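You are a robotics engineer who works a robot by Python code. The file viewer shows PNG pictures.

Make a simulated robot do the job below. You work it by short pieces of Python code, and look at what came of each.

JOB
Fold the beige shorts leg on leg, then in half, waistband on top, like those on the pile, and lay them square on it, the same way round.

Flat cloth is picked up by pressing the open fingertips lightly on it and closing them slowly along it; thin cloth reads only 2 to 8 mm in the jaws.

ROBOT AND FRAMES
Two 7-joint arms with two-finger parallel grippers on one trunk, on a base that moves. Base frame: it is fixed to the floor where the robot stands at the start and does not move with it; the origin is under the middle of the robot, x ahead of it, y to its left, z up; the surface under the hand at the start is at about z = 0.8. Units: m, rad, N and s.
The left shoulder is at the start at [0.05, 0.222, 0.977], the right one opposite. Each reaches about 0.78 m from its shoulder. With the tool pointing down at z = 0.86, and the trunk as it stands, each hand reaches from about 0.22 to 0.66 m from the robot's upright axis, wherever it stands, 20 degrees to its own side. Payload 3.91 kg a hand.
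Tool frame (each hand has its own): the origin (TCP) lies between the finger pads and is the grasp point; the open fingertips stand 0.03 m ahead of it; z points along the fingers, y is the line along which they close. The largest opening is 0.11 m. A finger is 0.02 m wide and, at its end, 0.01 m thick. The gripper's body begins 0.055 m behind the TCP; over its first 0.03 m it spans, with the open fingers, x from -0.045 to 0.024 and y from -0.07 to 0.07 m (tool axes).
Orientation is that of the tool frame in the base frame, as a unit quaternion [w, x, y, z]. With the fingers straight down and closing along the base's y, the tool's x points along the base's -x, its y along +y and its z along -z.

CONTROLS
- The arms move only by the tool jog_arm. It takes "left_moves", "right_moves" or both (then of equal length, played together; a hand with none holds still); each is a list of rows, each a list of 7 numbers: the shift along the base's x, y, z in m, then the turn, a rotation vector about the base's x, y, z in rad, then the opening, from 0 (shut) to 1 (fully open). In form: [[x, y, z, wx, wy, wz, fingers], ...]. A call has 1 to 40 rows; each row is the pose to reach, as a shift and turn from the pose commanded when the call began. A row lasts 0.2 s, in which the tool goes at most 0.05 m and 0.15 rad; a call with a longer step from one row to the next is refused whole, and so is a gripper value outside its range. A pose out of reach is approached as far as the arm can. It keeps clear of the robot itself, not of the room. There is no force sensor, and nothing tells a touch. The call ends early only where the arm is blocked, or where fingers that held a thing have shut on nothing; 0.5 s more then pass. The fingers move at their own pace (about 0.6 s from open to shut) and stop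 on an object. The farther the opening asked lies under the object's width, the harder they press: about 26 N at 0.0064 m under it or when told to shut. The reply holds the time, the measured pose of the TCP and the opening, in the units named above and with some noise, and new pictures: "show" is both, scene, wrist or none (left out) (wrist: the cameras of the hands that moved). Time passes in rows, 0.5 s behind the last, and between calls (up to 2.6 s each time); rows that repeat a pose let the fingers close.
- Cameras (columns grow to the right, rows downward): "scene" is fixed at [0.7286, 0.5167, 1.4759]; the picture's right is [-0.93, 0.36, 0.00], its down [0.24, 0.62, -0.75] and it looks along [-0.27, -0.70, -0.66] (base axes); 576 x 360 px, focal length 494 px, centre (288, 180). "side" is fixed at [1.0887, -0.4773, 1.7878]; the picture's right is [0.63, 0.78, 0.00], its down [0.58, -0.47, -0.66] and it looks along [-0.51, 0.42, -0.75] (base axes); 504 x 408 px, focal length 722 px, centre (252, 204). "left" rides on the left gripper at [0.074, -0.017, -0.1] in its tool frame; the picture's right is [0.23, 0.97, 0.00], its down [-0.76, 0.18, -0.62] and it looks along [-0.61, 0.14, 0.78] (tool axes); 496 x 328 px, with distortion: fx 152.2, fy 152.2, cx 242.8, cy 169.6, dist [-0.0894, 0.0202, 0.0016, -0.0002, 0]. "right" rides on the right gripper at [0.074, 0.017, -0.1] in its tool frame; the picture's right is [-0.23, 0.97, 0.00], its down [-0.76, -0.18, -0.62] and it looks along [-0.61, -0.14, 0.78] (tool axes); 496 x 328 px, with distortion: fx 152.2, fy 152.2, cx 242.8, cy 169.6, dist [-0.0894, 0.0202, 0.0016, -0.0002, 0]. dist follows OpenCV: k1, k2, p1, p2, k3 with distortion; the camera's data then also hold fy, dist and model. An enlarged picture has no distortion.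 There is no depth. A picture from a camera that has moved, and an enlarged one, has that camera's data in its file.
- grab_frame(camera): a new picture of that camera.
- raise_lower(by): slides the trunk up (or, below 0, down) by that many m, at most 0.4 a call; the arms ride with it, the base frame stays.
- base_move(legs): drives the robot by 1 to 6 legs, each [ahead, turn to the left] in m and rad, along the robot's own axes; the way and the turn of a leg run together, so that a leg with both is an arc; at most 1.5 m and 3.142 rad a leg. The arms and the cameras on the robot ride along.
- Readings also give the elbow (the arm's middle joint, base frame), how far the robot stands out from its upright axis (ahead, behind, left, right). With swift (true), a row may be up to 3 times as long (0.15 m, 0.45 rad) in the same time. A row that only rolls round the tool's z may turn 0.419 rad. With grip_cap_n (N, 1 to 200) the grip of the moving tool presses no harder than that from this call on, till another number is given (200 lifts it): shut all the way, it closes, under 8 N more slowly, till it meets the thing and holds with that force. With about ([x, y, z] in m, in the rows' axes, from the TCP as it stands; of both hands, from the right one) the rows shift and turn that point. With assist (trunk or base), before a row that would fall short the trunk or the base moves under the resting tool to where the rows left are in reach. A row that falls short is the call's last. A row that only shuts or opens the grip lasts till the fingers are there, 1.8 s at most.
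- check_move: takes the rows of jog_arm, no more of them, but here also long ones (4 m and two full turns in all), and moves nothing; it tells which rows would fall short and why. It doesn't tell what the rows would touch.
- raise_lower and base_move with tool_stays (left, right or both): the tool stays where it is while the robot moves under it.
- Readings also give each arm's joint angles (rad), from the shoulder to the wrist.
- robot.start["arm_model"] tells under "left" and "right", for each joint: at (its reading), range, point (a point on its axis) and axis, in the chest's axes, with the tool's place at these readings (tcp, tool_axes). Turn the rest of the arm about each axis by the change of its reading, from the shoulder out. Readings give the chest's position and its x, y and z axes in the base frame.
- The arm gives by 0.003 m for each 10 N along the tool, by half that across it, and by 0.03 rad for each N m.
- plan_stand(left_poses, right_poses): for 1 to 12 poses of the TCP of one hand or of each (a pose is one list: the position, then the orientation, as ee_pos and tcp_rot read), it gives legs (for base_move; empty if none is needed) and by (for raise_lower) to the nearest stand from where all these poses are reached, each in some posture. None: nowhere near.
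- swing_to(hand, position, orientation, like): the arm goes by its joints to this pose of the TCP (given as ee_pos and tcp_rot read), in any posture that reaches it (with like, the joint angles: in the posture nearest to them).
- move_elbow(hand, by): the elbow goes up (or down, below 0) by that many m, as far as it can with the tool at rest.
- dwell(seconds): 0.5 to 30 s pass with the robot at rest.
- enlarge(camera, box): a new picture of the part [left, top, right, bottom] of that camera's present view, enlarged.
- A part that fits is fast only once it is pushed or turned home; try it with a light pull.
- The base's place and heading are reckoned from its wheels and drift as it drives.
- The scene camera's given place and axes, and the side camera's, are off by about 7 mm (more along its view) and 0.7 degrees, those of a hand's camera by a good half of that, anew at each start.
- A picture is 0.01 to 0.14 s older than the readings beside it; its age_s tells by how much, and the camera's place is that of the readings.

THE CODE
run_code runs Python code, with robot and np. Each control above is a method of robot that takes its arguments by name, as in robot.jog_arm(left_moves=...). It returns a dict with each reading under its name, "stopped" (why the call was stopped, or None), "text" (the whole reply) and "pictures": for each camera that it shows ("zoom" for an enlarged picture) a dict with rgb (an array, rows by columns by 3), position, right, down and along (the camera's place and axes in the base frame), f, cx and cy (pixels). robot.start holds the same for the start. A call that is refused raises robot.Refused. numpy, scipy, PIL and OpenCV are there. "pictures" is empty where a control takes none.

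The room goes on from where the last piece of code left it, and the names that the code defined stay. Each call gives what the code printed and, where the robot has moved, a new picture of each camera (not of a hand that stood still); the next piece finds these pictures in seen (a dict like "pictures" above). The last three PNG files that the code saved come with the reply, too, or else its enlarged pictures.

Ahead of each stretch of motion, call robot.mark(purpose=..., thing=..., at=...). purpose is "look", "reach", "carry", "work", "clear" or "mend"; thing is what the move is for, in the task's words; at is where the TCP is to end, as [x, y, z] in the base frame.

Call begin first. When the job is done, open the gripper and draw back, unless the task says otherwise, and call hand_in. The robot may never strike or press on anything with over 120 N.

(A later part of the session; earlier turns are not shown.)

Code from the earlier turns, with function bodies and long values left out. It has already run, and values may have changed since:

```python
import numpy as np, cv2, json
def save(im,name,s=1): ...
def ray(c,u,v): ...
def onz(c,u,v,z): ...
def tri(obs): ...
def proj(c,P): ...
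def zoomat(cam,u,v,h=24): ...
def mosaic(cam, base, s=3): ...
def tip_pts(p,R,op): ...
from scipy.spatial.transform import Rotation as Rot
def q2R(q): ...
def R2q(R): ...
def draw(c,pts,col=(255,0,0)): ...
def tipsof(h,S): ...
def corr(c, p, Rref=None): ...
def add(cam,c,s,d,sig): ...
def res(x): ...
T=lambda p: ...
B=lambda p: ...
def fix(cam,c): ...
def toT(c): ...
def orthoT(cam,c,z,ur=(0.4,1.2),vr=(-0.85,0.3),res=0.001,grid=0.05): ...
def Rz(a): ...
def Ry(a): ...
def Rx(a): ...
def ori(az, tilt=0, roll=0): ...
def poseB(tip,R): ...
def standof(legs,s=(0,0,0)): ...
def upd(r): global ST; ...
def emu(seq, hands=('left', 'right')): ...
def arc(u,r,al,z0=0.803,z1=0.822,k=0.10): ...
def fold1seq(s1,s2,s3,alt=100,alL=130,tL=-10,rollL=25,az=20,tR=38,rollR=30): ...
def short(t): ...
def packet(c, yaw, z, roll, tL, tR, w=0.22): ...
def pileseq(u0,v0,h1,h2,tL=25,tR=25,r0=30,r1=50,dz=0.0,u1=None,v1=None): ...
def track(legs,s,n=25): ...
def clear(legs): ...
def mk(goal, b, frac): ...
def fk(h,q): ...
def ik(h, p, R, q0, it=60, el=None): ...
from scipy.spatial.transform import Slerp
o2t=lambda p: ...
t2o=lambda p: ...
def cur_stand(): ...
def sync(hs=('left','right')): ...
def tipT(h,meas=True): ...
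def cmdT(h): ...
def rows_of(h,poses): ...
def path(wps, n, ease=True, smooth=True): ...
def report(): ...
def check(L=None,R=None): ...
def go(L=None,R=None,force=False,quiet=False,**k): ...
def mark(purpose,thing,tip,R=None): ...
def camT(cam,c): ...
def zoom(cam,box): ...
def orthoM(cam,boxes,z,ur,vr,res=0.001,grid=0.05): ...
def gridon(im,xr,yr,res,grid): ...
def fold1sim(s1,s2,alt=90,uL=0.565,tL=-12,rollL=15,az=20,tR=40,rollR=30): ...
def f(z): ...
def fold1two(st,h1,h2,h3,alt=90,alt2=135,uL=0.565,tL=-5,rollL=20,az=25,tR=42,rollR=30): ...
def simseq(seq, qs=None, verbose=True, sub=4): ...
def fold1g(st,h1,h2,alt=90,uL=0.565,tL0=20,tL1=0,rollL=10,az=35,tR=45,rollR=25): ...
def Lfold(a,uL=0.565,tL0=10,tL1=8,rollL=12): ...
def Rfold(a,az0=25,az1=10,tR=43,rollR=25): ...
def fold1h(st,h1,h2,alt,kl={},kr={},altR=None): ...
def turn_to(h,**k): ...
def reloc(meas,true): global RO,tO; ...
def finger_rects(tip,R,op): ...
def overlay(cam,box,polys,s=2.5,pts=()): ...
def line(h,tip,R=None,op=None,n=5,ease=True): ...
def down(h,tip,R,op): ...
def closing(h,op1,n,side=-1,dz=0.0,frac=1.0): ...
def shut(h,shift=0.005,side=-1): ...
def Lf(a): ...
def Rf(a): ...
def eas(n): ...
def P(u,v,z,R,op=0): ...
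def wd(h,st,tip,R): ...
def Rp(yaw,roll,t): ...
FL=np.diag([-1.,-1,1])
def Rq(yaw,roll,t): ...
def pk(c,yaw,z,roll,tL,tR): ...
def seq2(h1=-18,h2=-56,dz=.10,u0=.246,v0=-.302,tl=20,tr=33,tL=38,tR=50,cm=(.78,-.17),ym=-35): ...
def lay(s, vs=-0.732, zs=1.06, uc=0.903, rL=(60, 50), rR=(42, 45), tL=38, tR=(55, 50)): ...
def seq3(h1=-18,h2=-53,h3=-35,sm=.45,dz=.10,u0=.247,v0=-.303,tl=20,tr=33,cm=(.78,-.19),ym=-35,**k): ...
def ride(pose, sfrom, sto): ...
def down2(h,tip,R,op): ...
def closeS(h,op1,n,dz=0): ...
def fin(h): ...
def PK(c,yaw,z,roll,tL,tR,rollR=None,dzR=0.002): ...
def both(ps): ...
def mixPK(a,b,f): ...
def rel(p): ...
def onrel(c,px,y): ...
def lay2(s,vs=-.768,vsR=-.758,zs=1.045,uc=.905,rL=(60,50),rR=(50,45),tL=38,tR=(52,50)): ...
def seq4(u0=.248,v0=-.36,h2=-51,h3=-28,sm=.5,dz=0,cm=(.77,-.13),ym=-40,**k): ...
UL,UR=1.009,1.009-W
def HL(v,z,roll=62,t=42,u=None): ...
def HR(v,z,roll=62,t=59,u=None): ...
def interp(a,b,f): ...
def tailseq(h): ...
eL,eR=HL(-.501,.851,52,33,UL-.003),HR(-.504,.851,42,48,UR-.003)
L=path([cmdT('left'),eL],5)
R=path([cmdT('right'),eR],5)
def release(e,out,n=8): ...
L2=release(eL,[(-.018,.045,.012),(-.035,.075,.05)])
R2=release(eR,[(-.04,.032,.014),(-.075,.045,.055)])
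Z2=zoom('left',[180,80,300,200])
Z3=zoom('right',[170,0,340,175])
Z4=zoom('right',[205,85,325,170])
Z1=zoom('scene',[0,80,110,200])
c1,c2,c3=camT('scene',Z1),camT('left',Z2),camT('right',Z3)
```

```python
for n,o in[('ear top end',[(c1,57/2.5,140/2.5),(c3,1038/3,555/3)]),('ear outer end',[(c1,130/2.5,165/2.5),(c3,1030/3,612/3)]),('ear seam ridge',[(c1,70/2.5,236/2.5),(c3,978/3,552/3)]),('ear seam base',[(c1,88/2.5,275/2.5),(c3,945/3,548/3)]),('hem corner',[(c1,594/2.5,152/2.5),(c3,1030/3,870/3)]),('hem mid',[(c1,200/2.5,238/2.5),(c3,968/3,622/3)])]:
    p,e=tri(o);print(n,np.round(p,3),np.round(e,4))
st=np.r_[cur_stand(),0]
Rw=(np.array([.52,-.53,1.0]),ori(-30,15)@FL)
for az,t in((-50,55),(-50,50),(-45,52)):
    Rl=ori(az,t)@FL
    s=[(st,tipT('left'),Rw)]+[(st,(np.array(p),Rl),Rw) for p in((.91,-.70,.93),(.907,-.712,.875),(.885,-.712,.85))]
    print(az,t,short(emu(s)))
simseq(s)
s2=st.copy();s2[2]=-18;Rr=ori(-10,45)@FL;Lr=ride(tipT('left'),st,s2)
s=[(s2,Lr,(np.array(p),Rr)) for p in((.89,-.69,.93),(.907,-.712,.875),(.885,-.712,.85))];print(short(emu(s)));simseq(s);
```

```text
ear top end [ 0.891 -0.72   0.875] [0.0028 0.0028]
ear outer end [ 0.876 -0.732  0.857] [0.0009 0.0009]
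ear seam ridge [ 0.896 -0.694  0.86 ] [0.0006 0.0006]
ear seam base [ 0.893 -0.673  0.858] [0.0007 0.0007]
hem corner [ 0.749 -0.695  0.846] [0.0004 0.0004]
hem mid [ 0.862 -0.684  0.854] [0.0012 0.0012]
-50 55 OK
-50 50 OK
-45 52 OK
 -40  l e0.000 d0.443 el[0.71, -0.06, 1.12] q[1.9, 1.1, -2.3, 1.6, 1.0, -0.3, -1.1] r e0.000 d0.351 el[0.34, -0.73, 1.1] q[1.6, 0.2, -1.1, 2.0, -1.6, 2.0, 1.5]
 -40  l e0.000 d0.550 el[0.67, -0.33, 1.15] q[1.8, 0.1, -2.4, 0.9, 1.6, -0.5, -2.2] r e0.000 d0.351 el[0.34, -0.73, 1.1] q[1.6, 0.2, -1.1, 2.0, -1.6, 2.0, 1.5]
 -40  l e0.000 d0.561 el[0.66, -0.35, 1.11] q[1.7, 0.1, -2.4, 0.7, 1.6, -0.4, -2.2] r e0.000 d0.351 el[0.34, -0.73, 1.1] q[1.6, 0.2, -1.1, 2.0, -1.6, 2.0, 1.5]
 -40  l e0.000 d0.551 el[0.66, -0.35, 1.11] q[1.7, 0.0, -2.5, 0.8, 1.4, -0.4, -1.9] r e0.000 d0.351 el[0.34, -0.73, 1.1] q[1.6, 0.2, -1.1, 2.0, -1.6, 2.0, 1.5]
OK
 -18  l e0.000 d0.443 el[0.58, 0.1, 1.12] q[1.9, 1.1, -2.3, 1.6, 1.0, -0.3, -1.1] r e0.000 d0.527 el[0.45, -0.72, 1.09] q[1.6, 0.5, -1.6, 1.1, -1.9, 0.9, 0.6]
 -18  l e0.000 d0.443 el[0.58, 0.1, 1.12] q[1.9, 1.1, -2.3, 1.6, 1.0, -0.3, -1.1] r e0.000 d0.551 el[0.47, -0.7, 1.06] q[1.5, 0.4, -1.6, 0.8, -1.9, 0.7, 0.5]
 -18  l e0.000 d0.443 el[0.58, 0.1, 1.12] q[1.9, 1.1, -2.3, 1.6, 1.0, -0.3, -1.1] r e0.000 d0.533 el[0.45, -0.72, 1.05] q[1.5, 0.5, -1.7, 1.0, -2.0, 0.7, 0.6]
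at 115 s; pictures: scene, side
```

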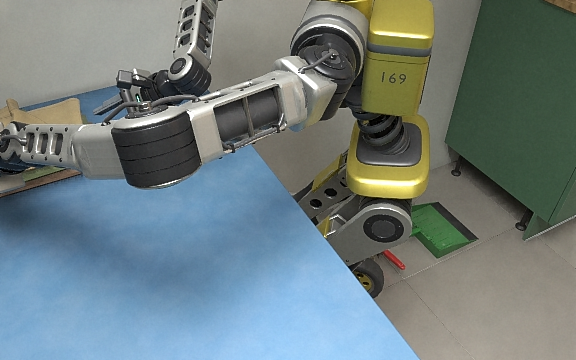

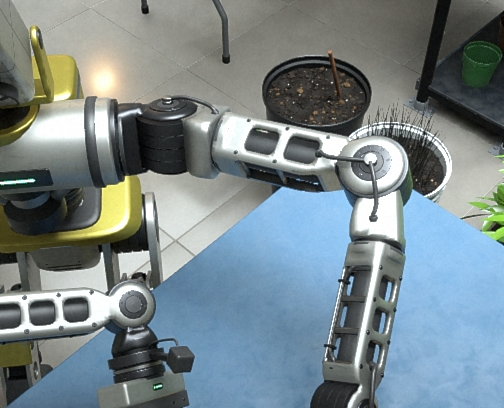

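```python
Rl=ori(-50,50)@FL
LW=[(.915,-.712,.905),(.912,-.714,.872),(.882,-.714,.838)]
for tip,Rr in[((.56,-.55,1.03),Rq(-90,20,45)),((.58,-.56,1.0),Rq(-90,30,45)),((.55,-.58,1.0),Rq(-100,20,40)),((.54,-.57,1.08),Rq(-100,20,40)),((.56,-.60,1.05),Rq(-110,10,45)),((.58,-.58,0.97),Rq(-100,20,50))]:
    Rw=(np.array(tip),Rr);s=[(st,tipT('left'),Rw)]+[(st,(np.array(p),Rl),Rw) for p in LW]
    print(tip,short(emu(s)));simseq(s[:1])
```

```text
(0.56, -0.55, 1.03) OK
 -40  l e0.000 d0.443 el[0.71, -0.06, 1.12] q[1.9, 1.1, -2.3, 1.6, 1.0, -0.3, -1.1] r e0.000 d0.277 el[0.28, -0.76, 1.16] q[1.8, 0.4, -1.4, 2.3, -2.0, 1.6, 1.0]
(0.58, -0.56, 1.0) OK
 -40  l e0.000 d0.443 el[0.71, -0.06, 1.12] q[1.9, 1.1, -2.3, 1.6, 1.0, -0.3, -1.1] r e0.000 d0.285 el[0.3, -0.74, 1.16] q[1.9, 0.4, -1.6, 2.3, -2.2, 1.6, 1.0]
(0.55, -0.58, 1.0) OK
 -40  l e0.000 d0.443 el[0.71, -0.06, 1.12] q[1.9, 1.1, -2.3, 1.6, 1.0, -0.3, -1.1] r e0.000 d0.286 el[0.29, -0.76, 1.15] q[1.8, 0.4, -1.5, 2.3, -2.0, 1.7, 1.1]
(0.54, -0.57, 1.08) OK
 -40  l e0.000 d0.443 el[0.71, -0.06, 1.12] q[1.9, 1.1, -2.3, 1.6, 1.0, -0.3, -1.1] r e0.000 d0.310 el[0.29, -0.74, 1.18] q[1.9, 0.4, -1.3, 2.2, -1.8, 1.8, 1.1]
(0.56, -0.6, 1.05) OK
 -40  l e0.000 d0.443 el[0.71, -0.06, 1.12] q[1.9, 1.1, -2.3, 1.6, 1.0, -0.3, -1.1] r e0.000 d0.305 el[0.27, -0.76, 1.15] q[1.8, 0.5, -1.3, 2.2, -2.0, 1.7, 1.2]
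(0.58, -0.58, 0.97) OK
 -40  l e0.000 d0.443 el[0.71, -0.06, 1.12] q[1.9, 1.1, -2.3, 1.6, 1.0, -0.3, -1.1] r e0.000 d0.278 el[0.29, -0.76, 1.13] q[1.8, 0.4, -1.6, 2.3, -2.4, 1.5, 1.2]
at 115 s; pictures: scene, side
```

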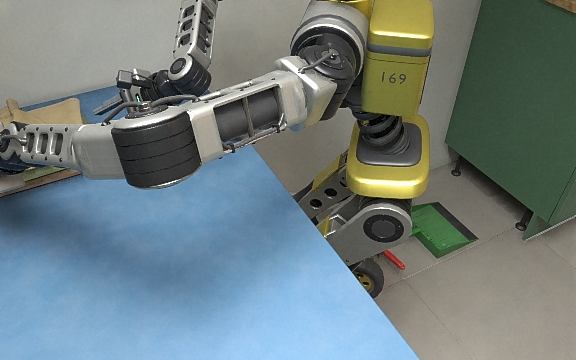

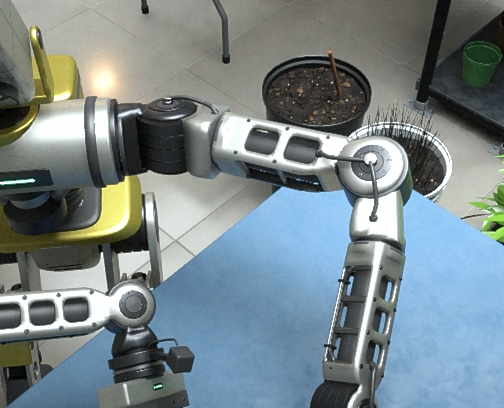

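```python
for tip,Rr in[((.64,-.49,.89),Rq(-90,42,48)),((.62,-.47,.89),Rq(-90,30,42)),((.60,-.47,.88),Rq(-90,20,35)),((.61,-.46,.90),Rq(-95,15,30)),((.59,-.47,.89),Rq(-100,10,25))]:
    Rw=(np.array(tip),Rr);s=[(st,tipT('left'),Rw)]+[(st,(np.array(p),Rl),Rw) for p in LW]
    print(tip,short(emu(s)));simseq(s[:1])
```

```text
(0.64, -0.49, 0.89) OK
 -40  l e0.000 d0.443 el[0.71, -0.06, 1.12] q[1.9, 1.1, -2.3, 1.6, 1.0, -0.3, -1.1] r e0.000 d0.358 el[0.4, -0.65, 1.11] q[1.7, -0.1, -1.9, 2.0, -2.6, 1.7, 1.2]
(0.62, -0.47, 0.89) OK
 -40  l e0.000 d0.443 el[0.71, -0.06, 1.12] q[1.9, 1.1, -2.3, 1.6, 1.0, -0.3, -1.1] r e0.000 d0.349 el[0.4, -0.66, 1.1] q[1.6, -0.1, -1.8, 2.0, -2.4, 1.7, 1.2]
(0.6, -0.47, 0.88) OK
 -40  l e0.000 d0.443 el[0.71, -0.06, 1.12] q[1.9, 1.1, -2.3, 1.6, 1.0, -0.3, -1.1] r e0.000 d0.342 el[0.38, -0.68, 1.08] q[1.6, 0.0, -1.7, 2.0, -2.3, 1.6, 1.2]
(0.61, -0.46, 0.9) OK
 -40  l e0.000 d0.443 el[0.71, -0.06, 1.12] q[1.9, 1.1, -2.3, 1.6, 1.0, -0.3, -1.1] r e0.000 d0.373 el[0.39, -0.67, 1.08] q[1.6, -0.0, -1.6, 1.9, -2.1, 1.7, 1.2]
(0.59, -0.47, 0.89) OK
 -40  l e0.000 d0.443 el[0.71, -0.06, 1.12] q[1.9, 1.1, -2.3, 1.6, 1.0, -0.3, -1.1] r e0.000 d0.368 el[0.38, -0.68, 1.07] q[1.5, 0.0, -1.5, 1.9, -2.0, 1.7, 1.3]
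at 115 s; pictures: scene, side
```

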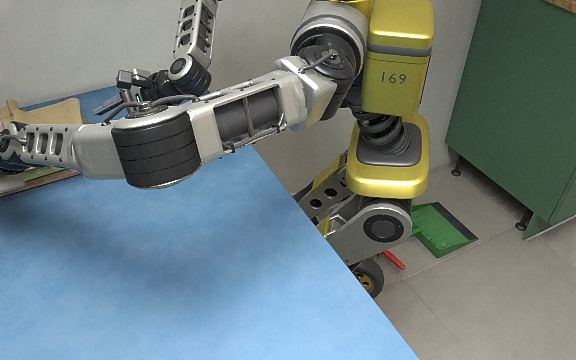

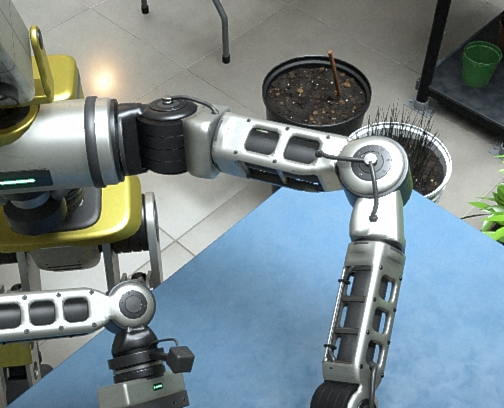

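```python
R=path([cmdT('right'),(np.array([.615,-.47,.90]),Rq(-90,30,42),.09)],7);R=R+[R[-1]]*7
L=path([cmdT('left'),(np.array([.955,-.56,.94]),Slerp([0,1],Rot.from_matrix([cmdT('left')[1],Rl]))(.55).as_matrix(),.015),(np.array([.917,-.712,.897]),Rl,0.0)],14)
print(check(L,R))
mark('mend','beige shorts: smooth down the waistband corner',[.882,-.714,.838],Rl)
go(L,R)
im,c2=overlay('left',[140,60,360,210],[],pts=[(.891,-.72,.875),(.896,-.694,.86)]);save(im,'a.png')
Z3=zoom('right',[170,20,350,170]);save(Z3['rgb'],'b.png',2.5)
```

```text
every row is in reach
t 118.3 stand [  0.249  -0.299 -39.724] chest z 1.0788 stopped None
left tip [ 0.9169 -0.7114  0.8966] -cmd [-0.0001  0.0006 -0.0004] rot err 0.002 open 0.0 elbow [ 0.668 -0.335  1.084] q [1.61, 0.12, -1.98, 0.59, 1.57, -0.56, -2.67]
right tip [ 0.6149 -0.4698  0.9006] -cmd [-0.0001  0.0002  0.0006] rot err 0.002 open 0.0896 elbow [ 0.396 -0.661  1.102] q [1.66, -0.06, -1.76, 2.02, -2.39, 1.67, 1.23]
at 118 s; pictures: scene, right, left, side, a.png, b.png
```

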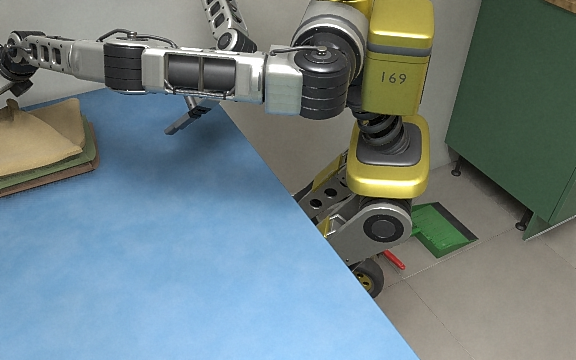

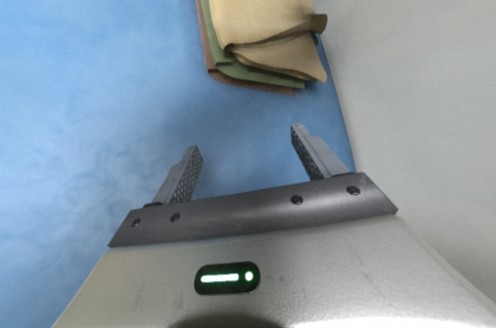

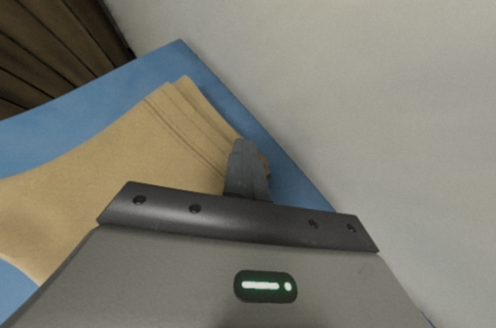

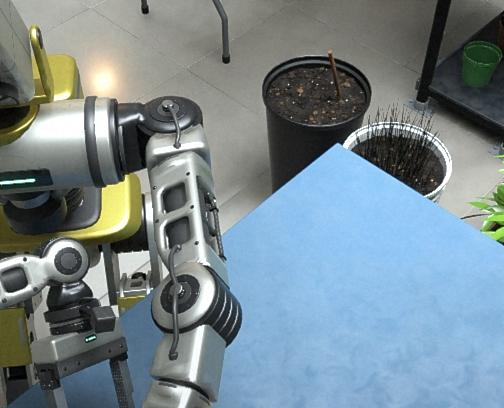

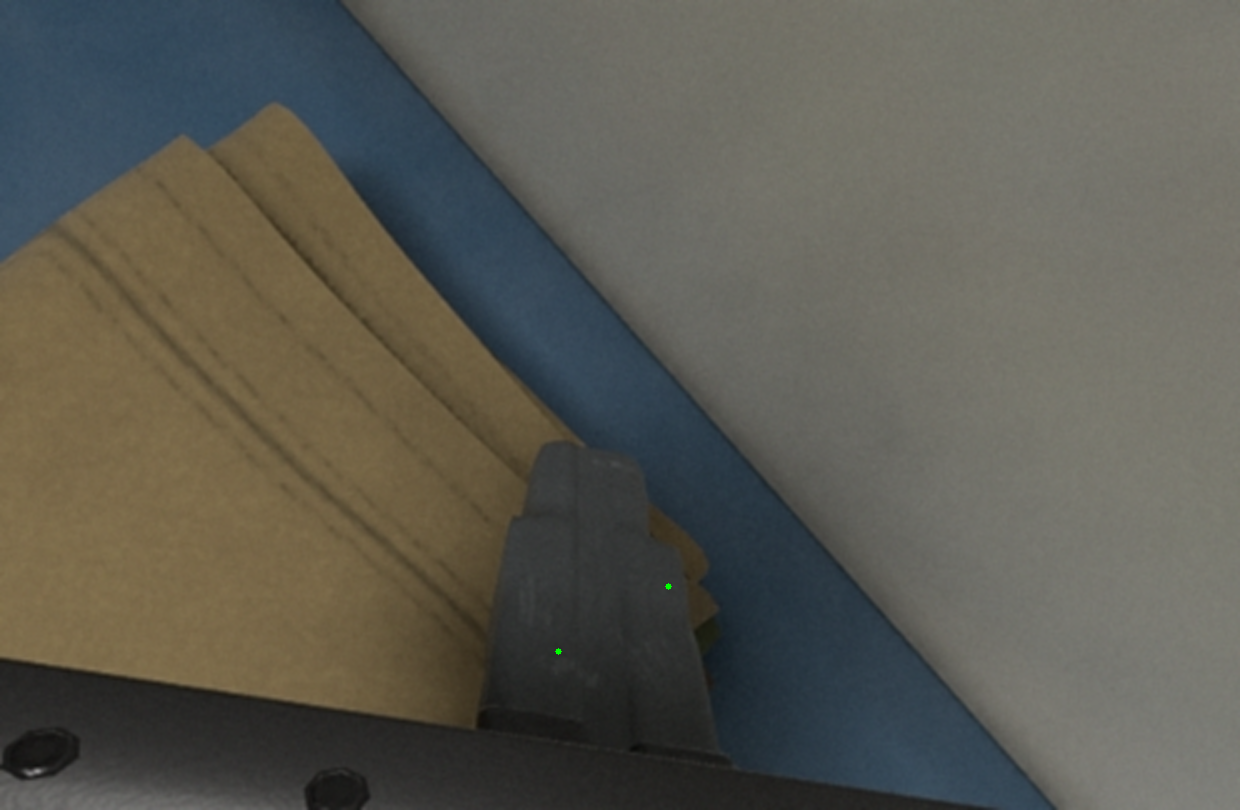

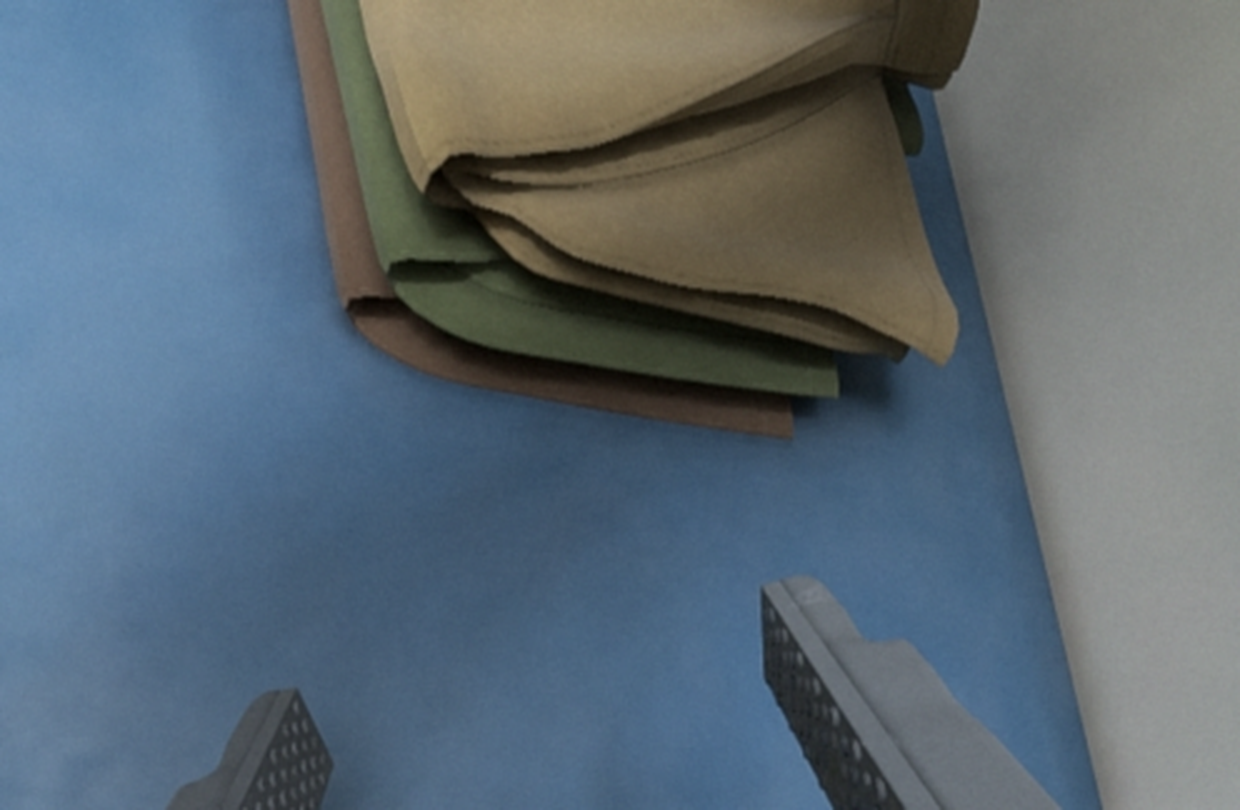

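```python
L=[(np.array(p),Rl,0.0) for p in[(.916,-.712,.885),(.914,-.713,.873),(.905,-.714,.868),(.896,-.714,.863),(.888,-.714,.856),(.884,-.714,.848),(.883,-.714,.842),(.883,-.714,.838)]]
go(L)
save(zoom('right',[230,0,350,90])['rgb'],'a.png',2.5);save(zoom('scene',[0,70,110,200])['rgb'],'b.png',2)
```

```text
t 120.1 stand [  0.249  -0.299 -39.724] chest z 1.0796 stopped None
left tip [ 0.8849 -0.7142  0.8457] -cmd [ 0.0019 -0.0002  0.0077] rot err 0.013 open 0.0 elbow [ 0.67  -0.332  1.075] q [1.59, 0.13, -2.12, 0.76, 1.32, -0.46, -2.28]
right tip [ 0.6144 -0.4694  0.9011] -cmd [-0.0006  0.0006  0.0011] rot err 0.004 open 0.0896 elbow [ 0.396 -0.661  1.102] q [1.66, -0.06, -1.76, 2.02, -2.4, 1.67, 1.23]
at 120 s; pictures: scene, left, side, a.png, b.png
```

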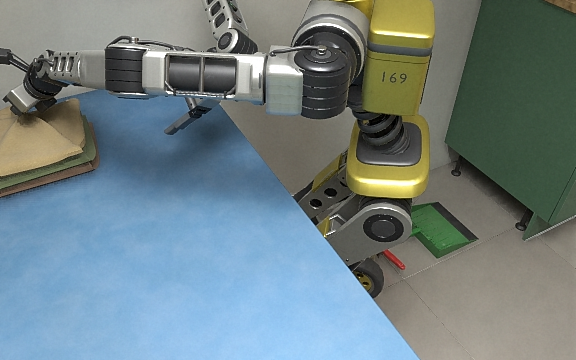

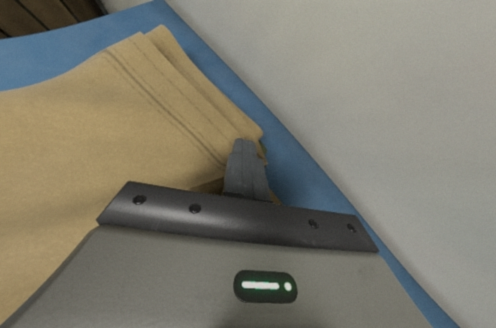

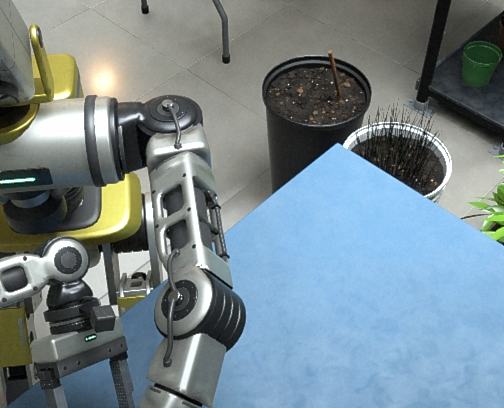

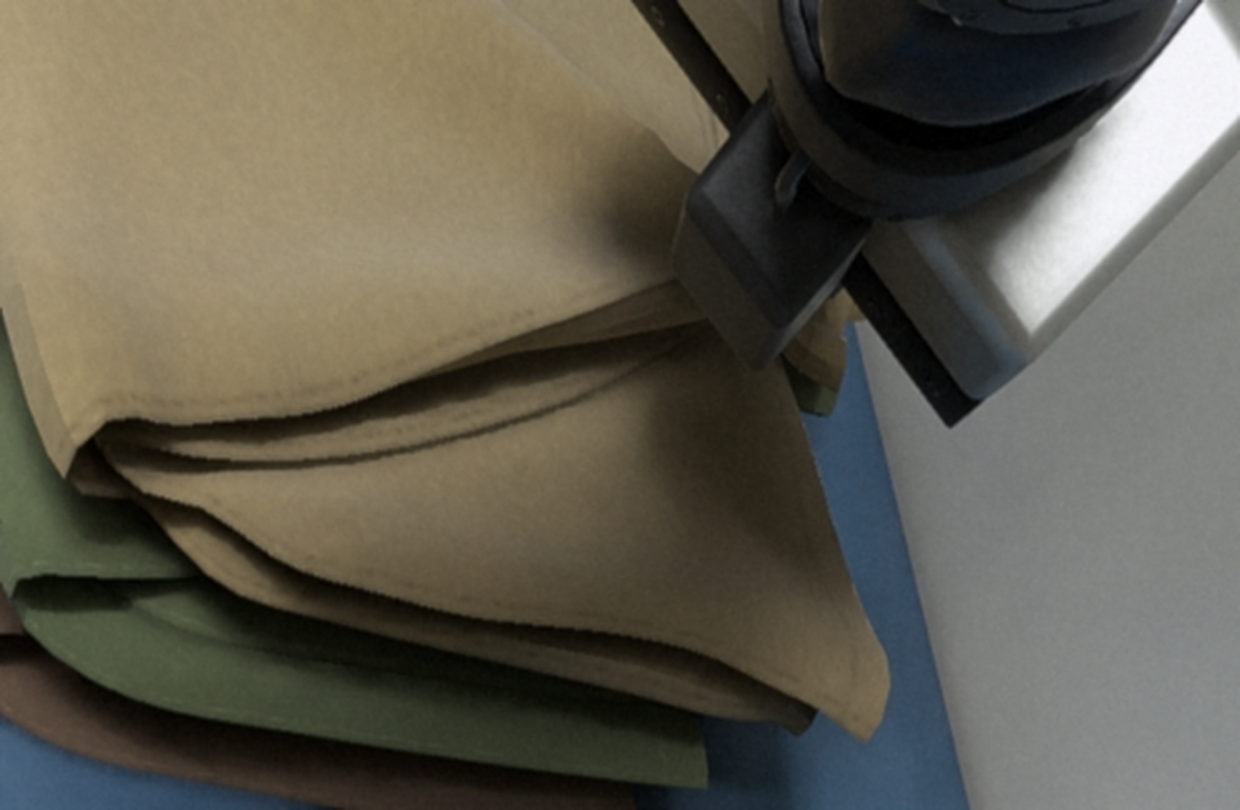

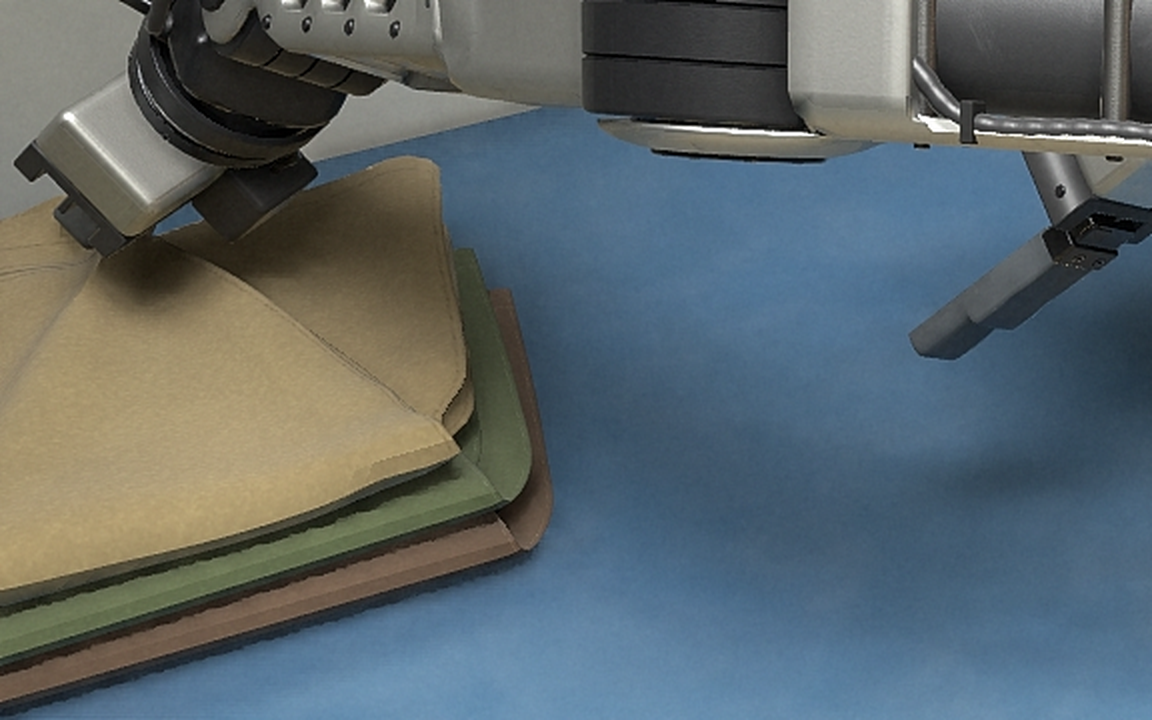

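```python
mark('clear','beige shorts on the pile',[.88,-.62,.96],Rl)
L=[(np.array(p),Rl,0.0) for p in[(.883,-.714,.848),(.883,-.714,.863),(.882,-.712,.885)]]
L+=path([L[-1],(np.array([.878,-.63,.955]),Rl,0.07)],5,ease=False)
go(L)
Z3=zoom('right',[230,0,350,90]);Z1=zoom('scene',[0,80,110,200]);Z2=zoom('left',[60,20,360,220])
save(Z3['rgb'],'a.png',2.5);save(Z1['rgb'],'b.png',2.5);save(Z2['rgb'],'c.png',2.5)
```

```text
t 122.2 stand [  0.249  -0.299 -39.724] chest z 1.0789 stopped None
left tip [ 0.8783 -0.6301  0.9548] -cmd [ 0.0003 -0.0001 -0.0002] rot err 0.005 open 0.0699 elbow [ 0.703 -0.229  1.166] q [1.94, 0.48, -2.13, 1.34, 1.27, -0.62, -2.16]
right tip [ 0.6149 -0.4702  0.9001] -cmd [-0.0001 -0.0002  0.0001] rot err 0.002 open 0.0896 elbow [ 0.396 -0.661  1.102] q [1.66, -0.06, -1.76, 2.02, -2.39, 1.67, 1.23]
at 122 s; pictures: scene, left, side, a.png, b.png, c.png
```

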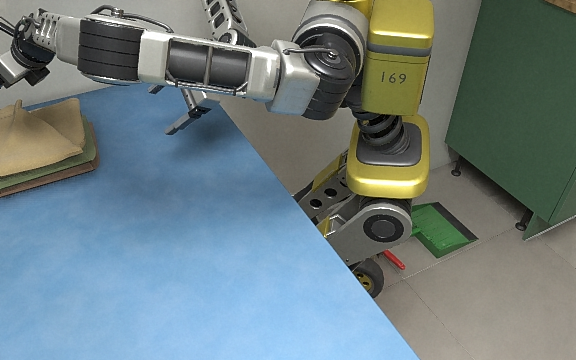

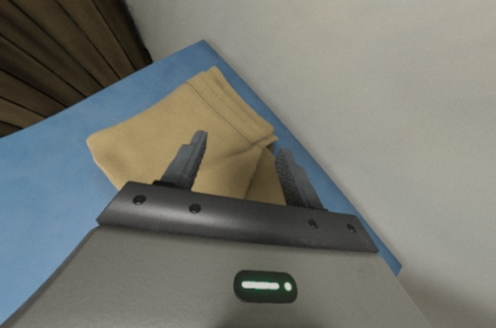

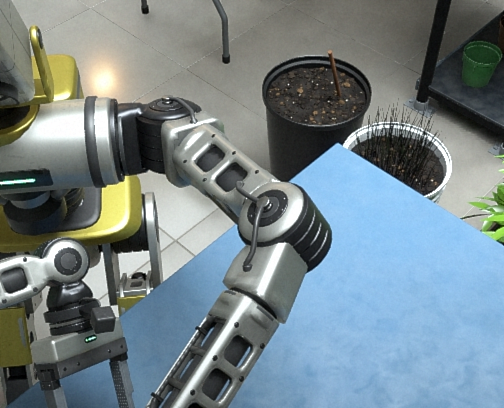

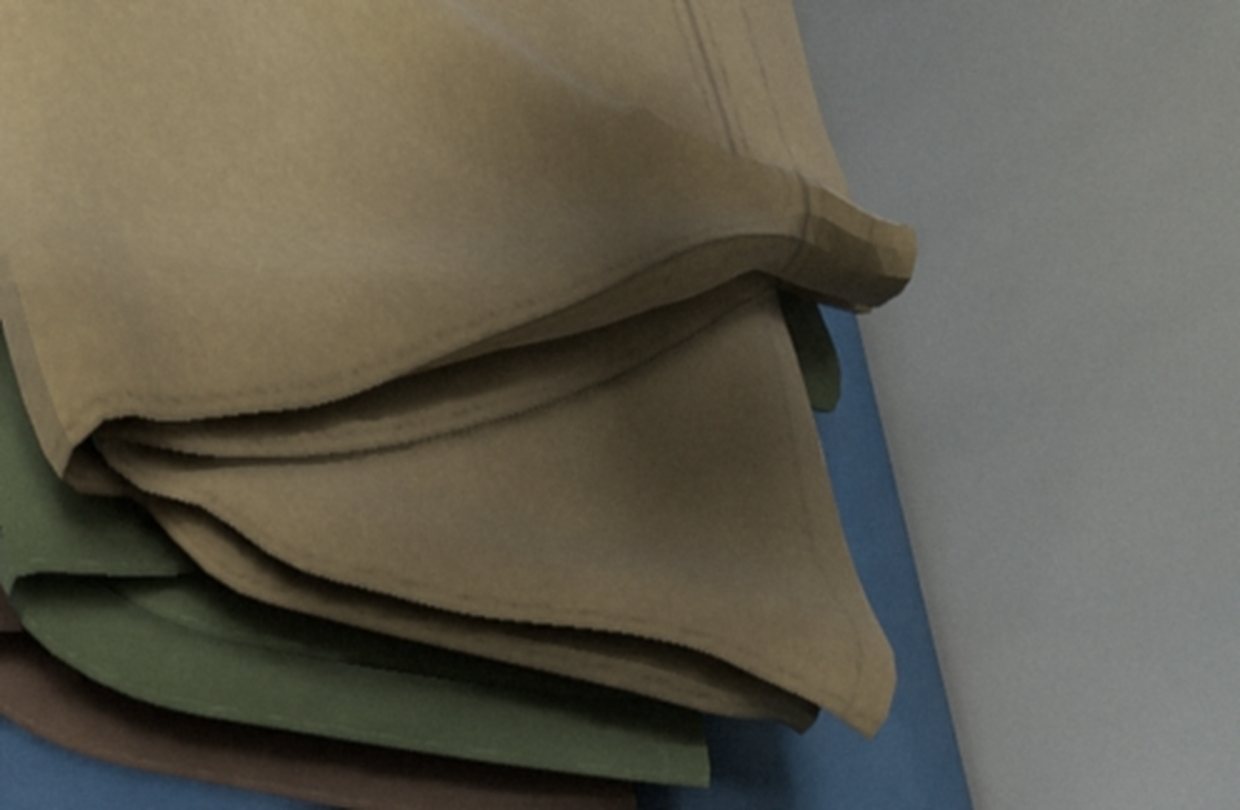

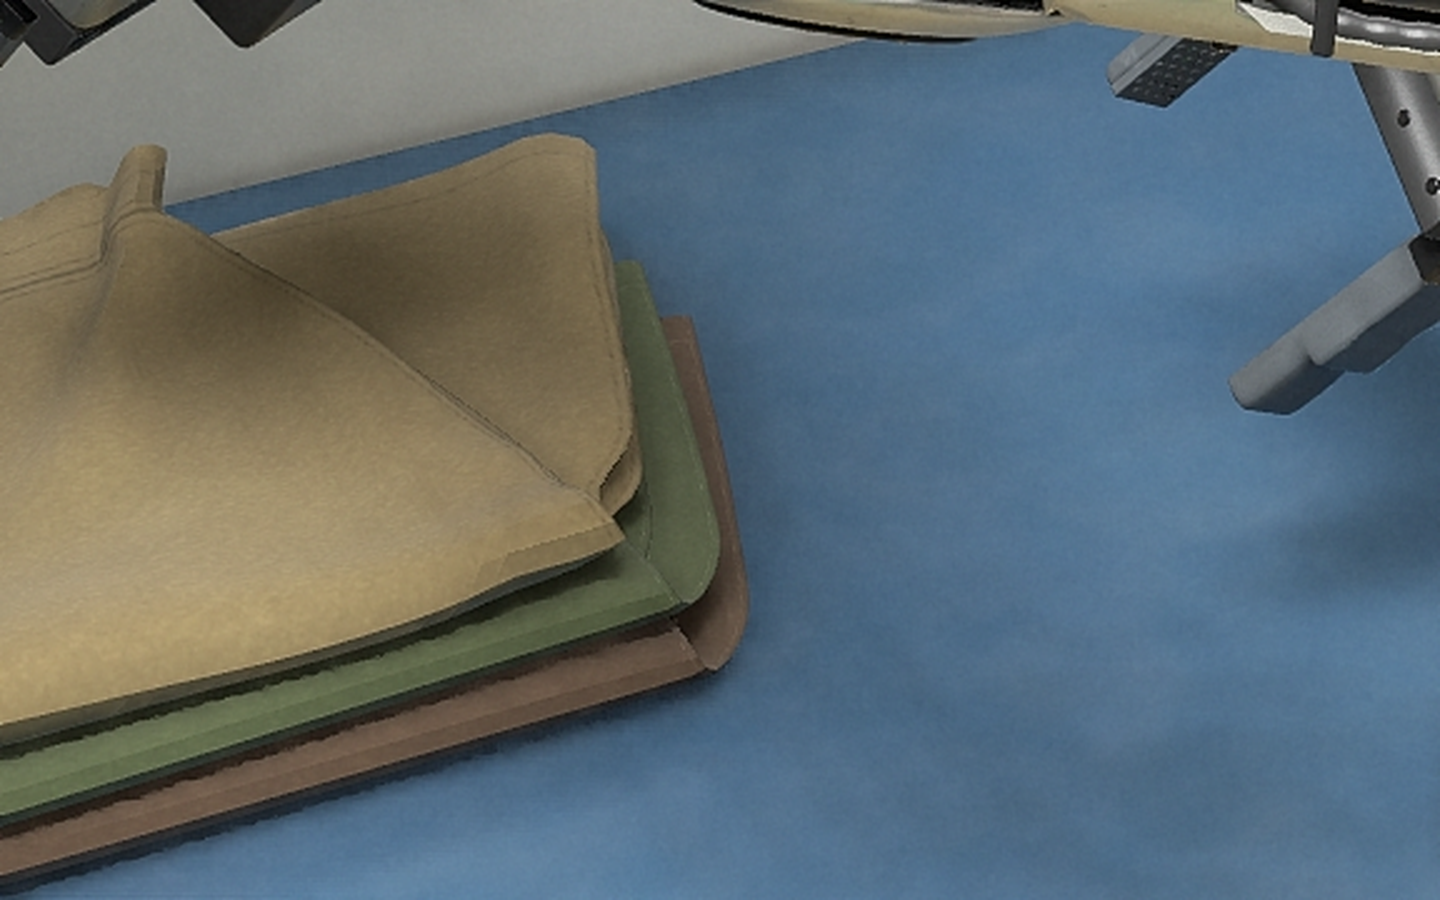

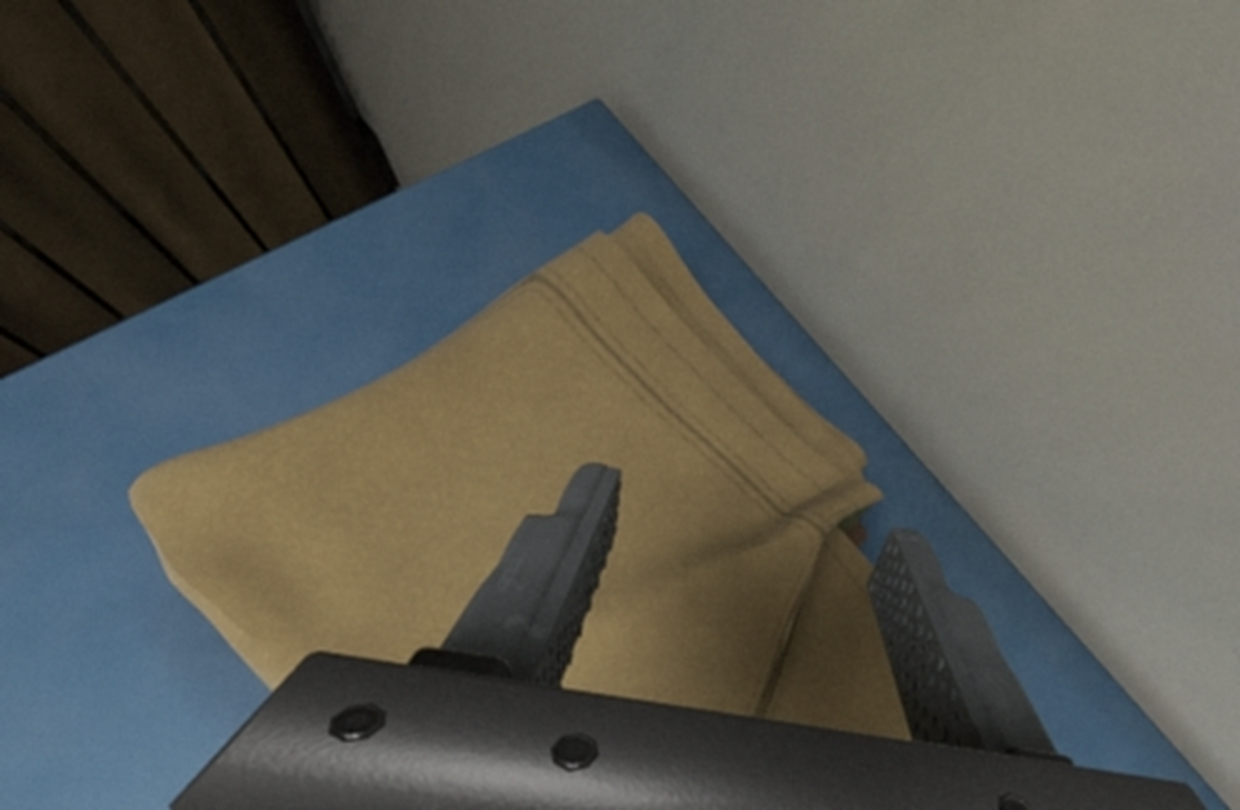

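```python
c1,c2,c3=camT('scene',Z1),camT('left',Z2),camT('right',Z3)
print('ear',tri([(c1,152/2.5,147/2.5),(c3,914/2.5,232/2.5),(c2,882/2.5,496/2.5)]))
Lf_=(np.array([.78,-.27,1.02]),ori(-35,30)@FL,.11)
Rf_=(np.array([.58,-.43,.99]),Rq(-95,15,28),.11)
L=path([cmdT('left'),Lf_],12);R=path([cmdT('right'),Rf_],12)
print(check(L,R));st=np.r_[cur_stand(),0];simseq([(st,L[i][:2],R[i][:2]) for i in(3,7,11)]);
```

```text
ear (array([ 0.86703216, -0.72008869,  0.86759866]), [0.000990110716201377, 0.001723757691423087, 0.001357265807094541])
every row is in reach
 -40  l e0.000 d0.405 el[0.7, -0.13, 1.19] q[2.2, 0.8, -2.2, 1.8, 1.3, -0.8, -2.1] r e0.000 d0.347 el[0.4, -0.66, 1.11] q[1.7, -0.1, -1.6, 2.0, -2.2, 1.7, 1.2]
 -40  l e0.000 d0.327 el[0.67, -0.01, 1.17] q[2.5, 1.2, -2.2, 2.1, 1.4, -1.2, -2.2] r e0.000 d0.360 el[0.4, -0.65, 1.12] q[1.7, -0.1, -1.4, 2.0, -2.0, 1.8, 1.2]
 -40  l e0.000 d0.295 el[0.64, 0.05, 1.1] q[2.7, 1.5, -2.2, 2.2, 1.5, -1.6, -2.4] r e0.000 d0.374 el[0.4, -0.64, 1.13] q[1.7, -0.1, -1.3, 1.9, -1.9, 1.9, 1.3]
at 122 s; pictures: scene, side
```

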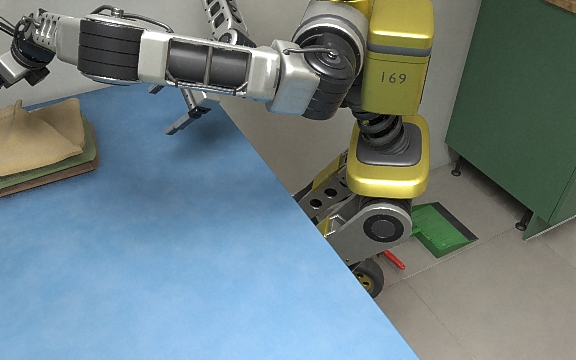

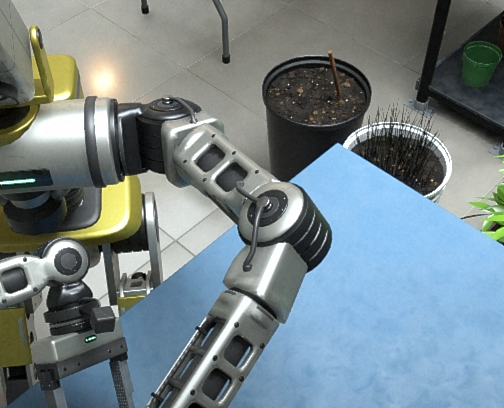

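```python
mark('clear','beige shorts on the pile',Lf_[0],Lf_[1])
go(L,R)
upd(robot.dwell(seconds=1.5))
a=orthoM('left',[[0,0,496,260],[230,40,460,230]],0.838,(0.65,1.2),(-0.85,-0.35),0.0006,0.05)
b=orthoM('right',[[0,0,496,260],[200,0,400,150]],0.838,(0.65,1.2),(-0.85,-0.35),0.0006,0.05)
save(np.hstack([a,b]),'a.png');save(zoom('scene',[0,80,130,210])['rgb'],'b.png',2);save(zoom('left',[270,70,450,210])['rgb'],'c.png',2.5)
```

```text
t 125.1 stand [  0.249  -0.299 -39.724] chest z 1.0788 stopped None
left tip [ 0.7799 -0.2698  1.0203] -cmd [-0.0001  0.0002  0.0003] rot err 0.004 open 0.1079 elbow [0.635 0.054 1.099] q [2.53, 1.53, -2.03, 2.21, 1.55, -1.57, -2.4]
right tip [ 0.5802 -0.4303  0.9896] -cmd [ 0.0002 -0.0003 -0.0004] rot err 0.005 open 0.1076 elbow [ 0.389 -0.645  1.172] q [1.88, -0.09, -1.44, 1.9, -1.78, 1.71, 1.3]
at 127 s; pictures: scene, right, left, side, a.png, b.png, c.png
```

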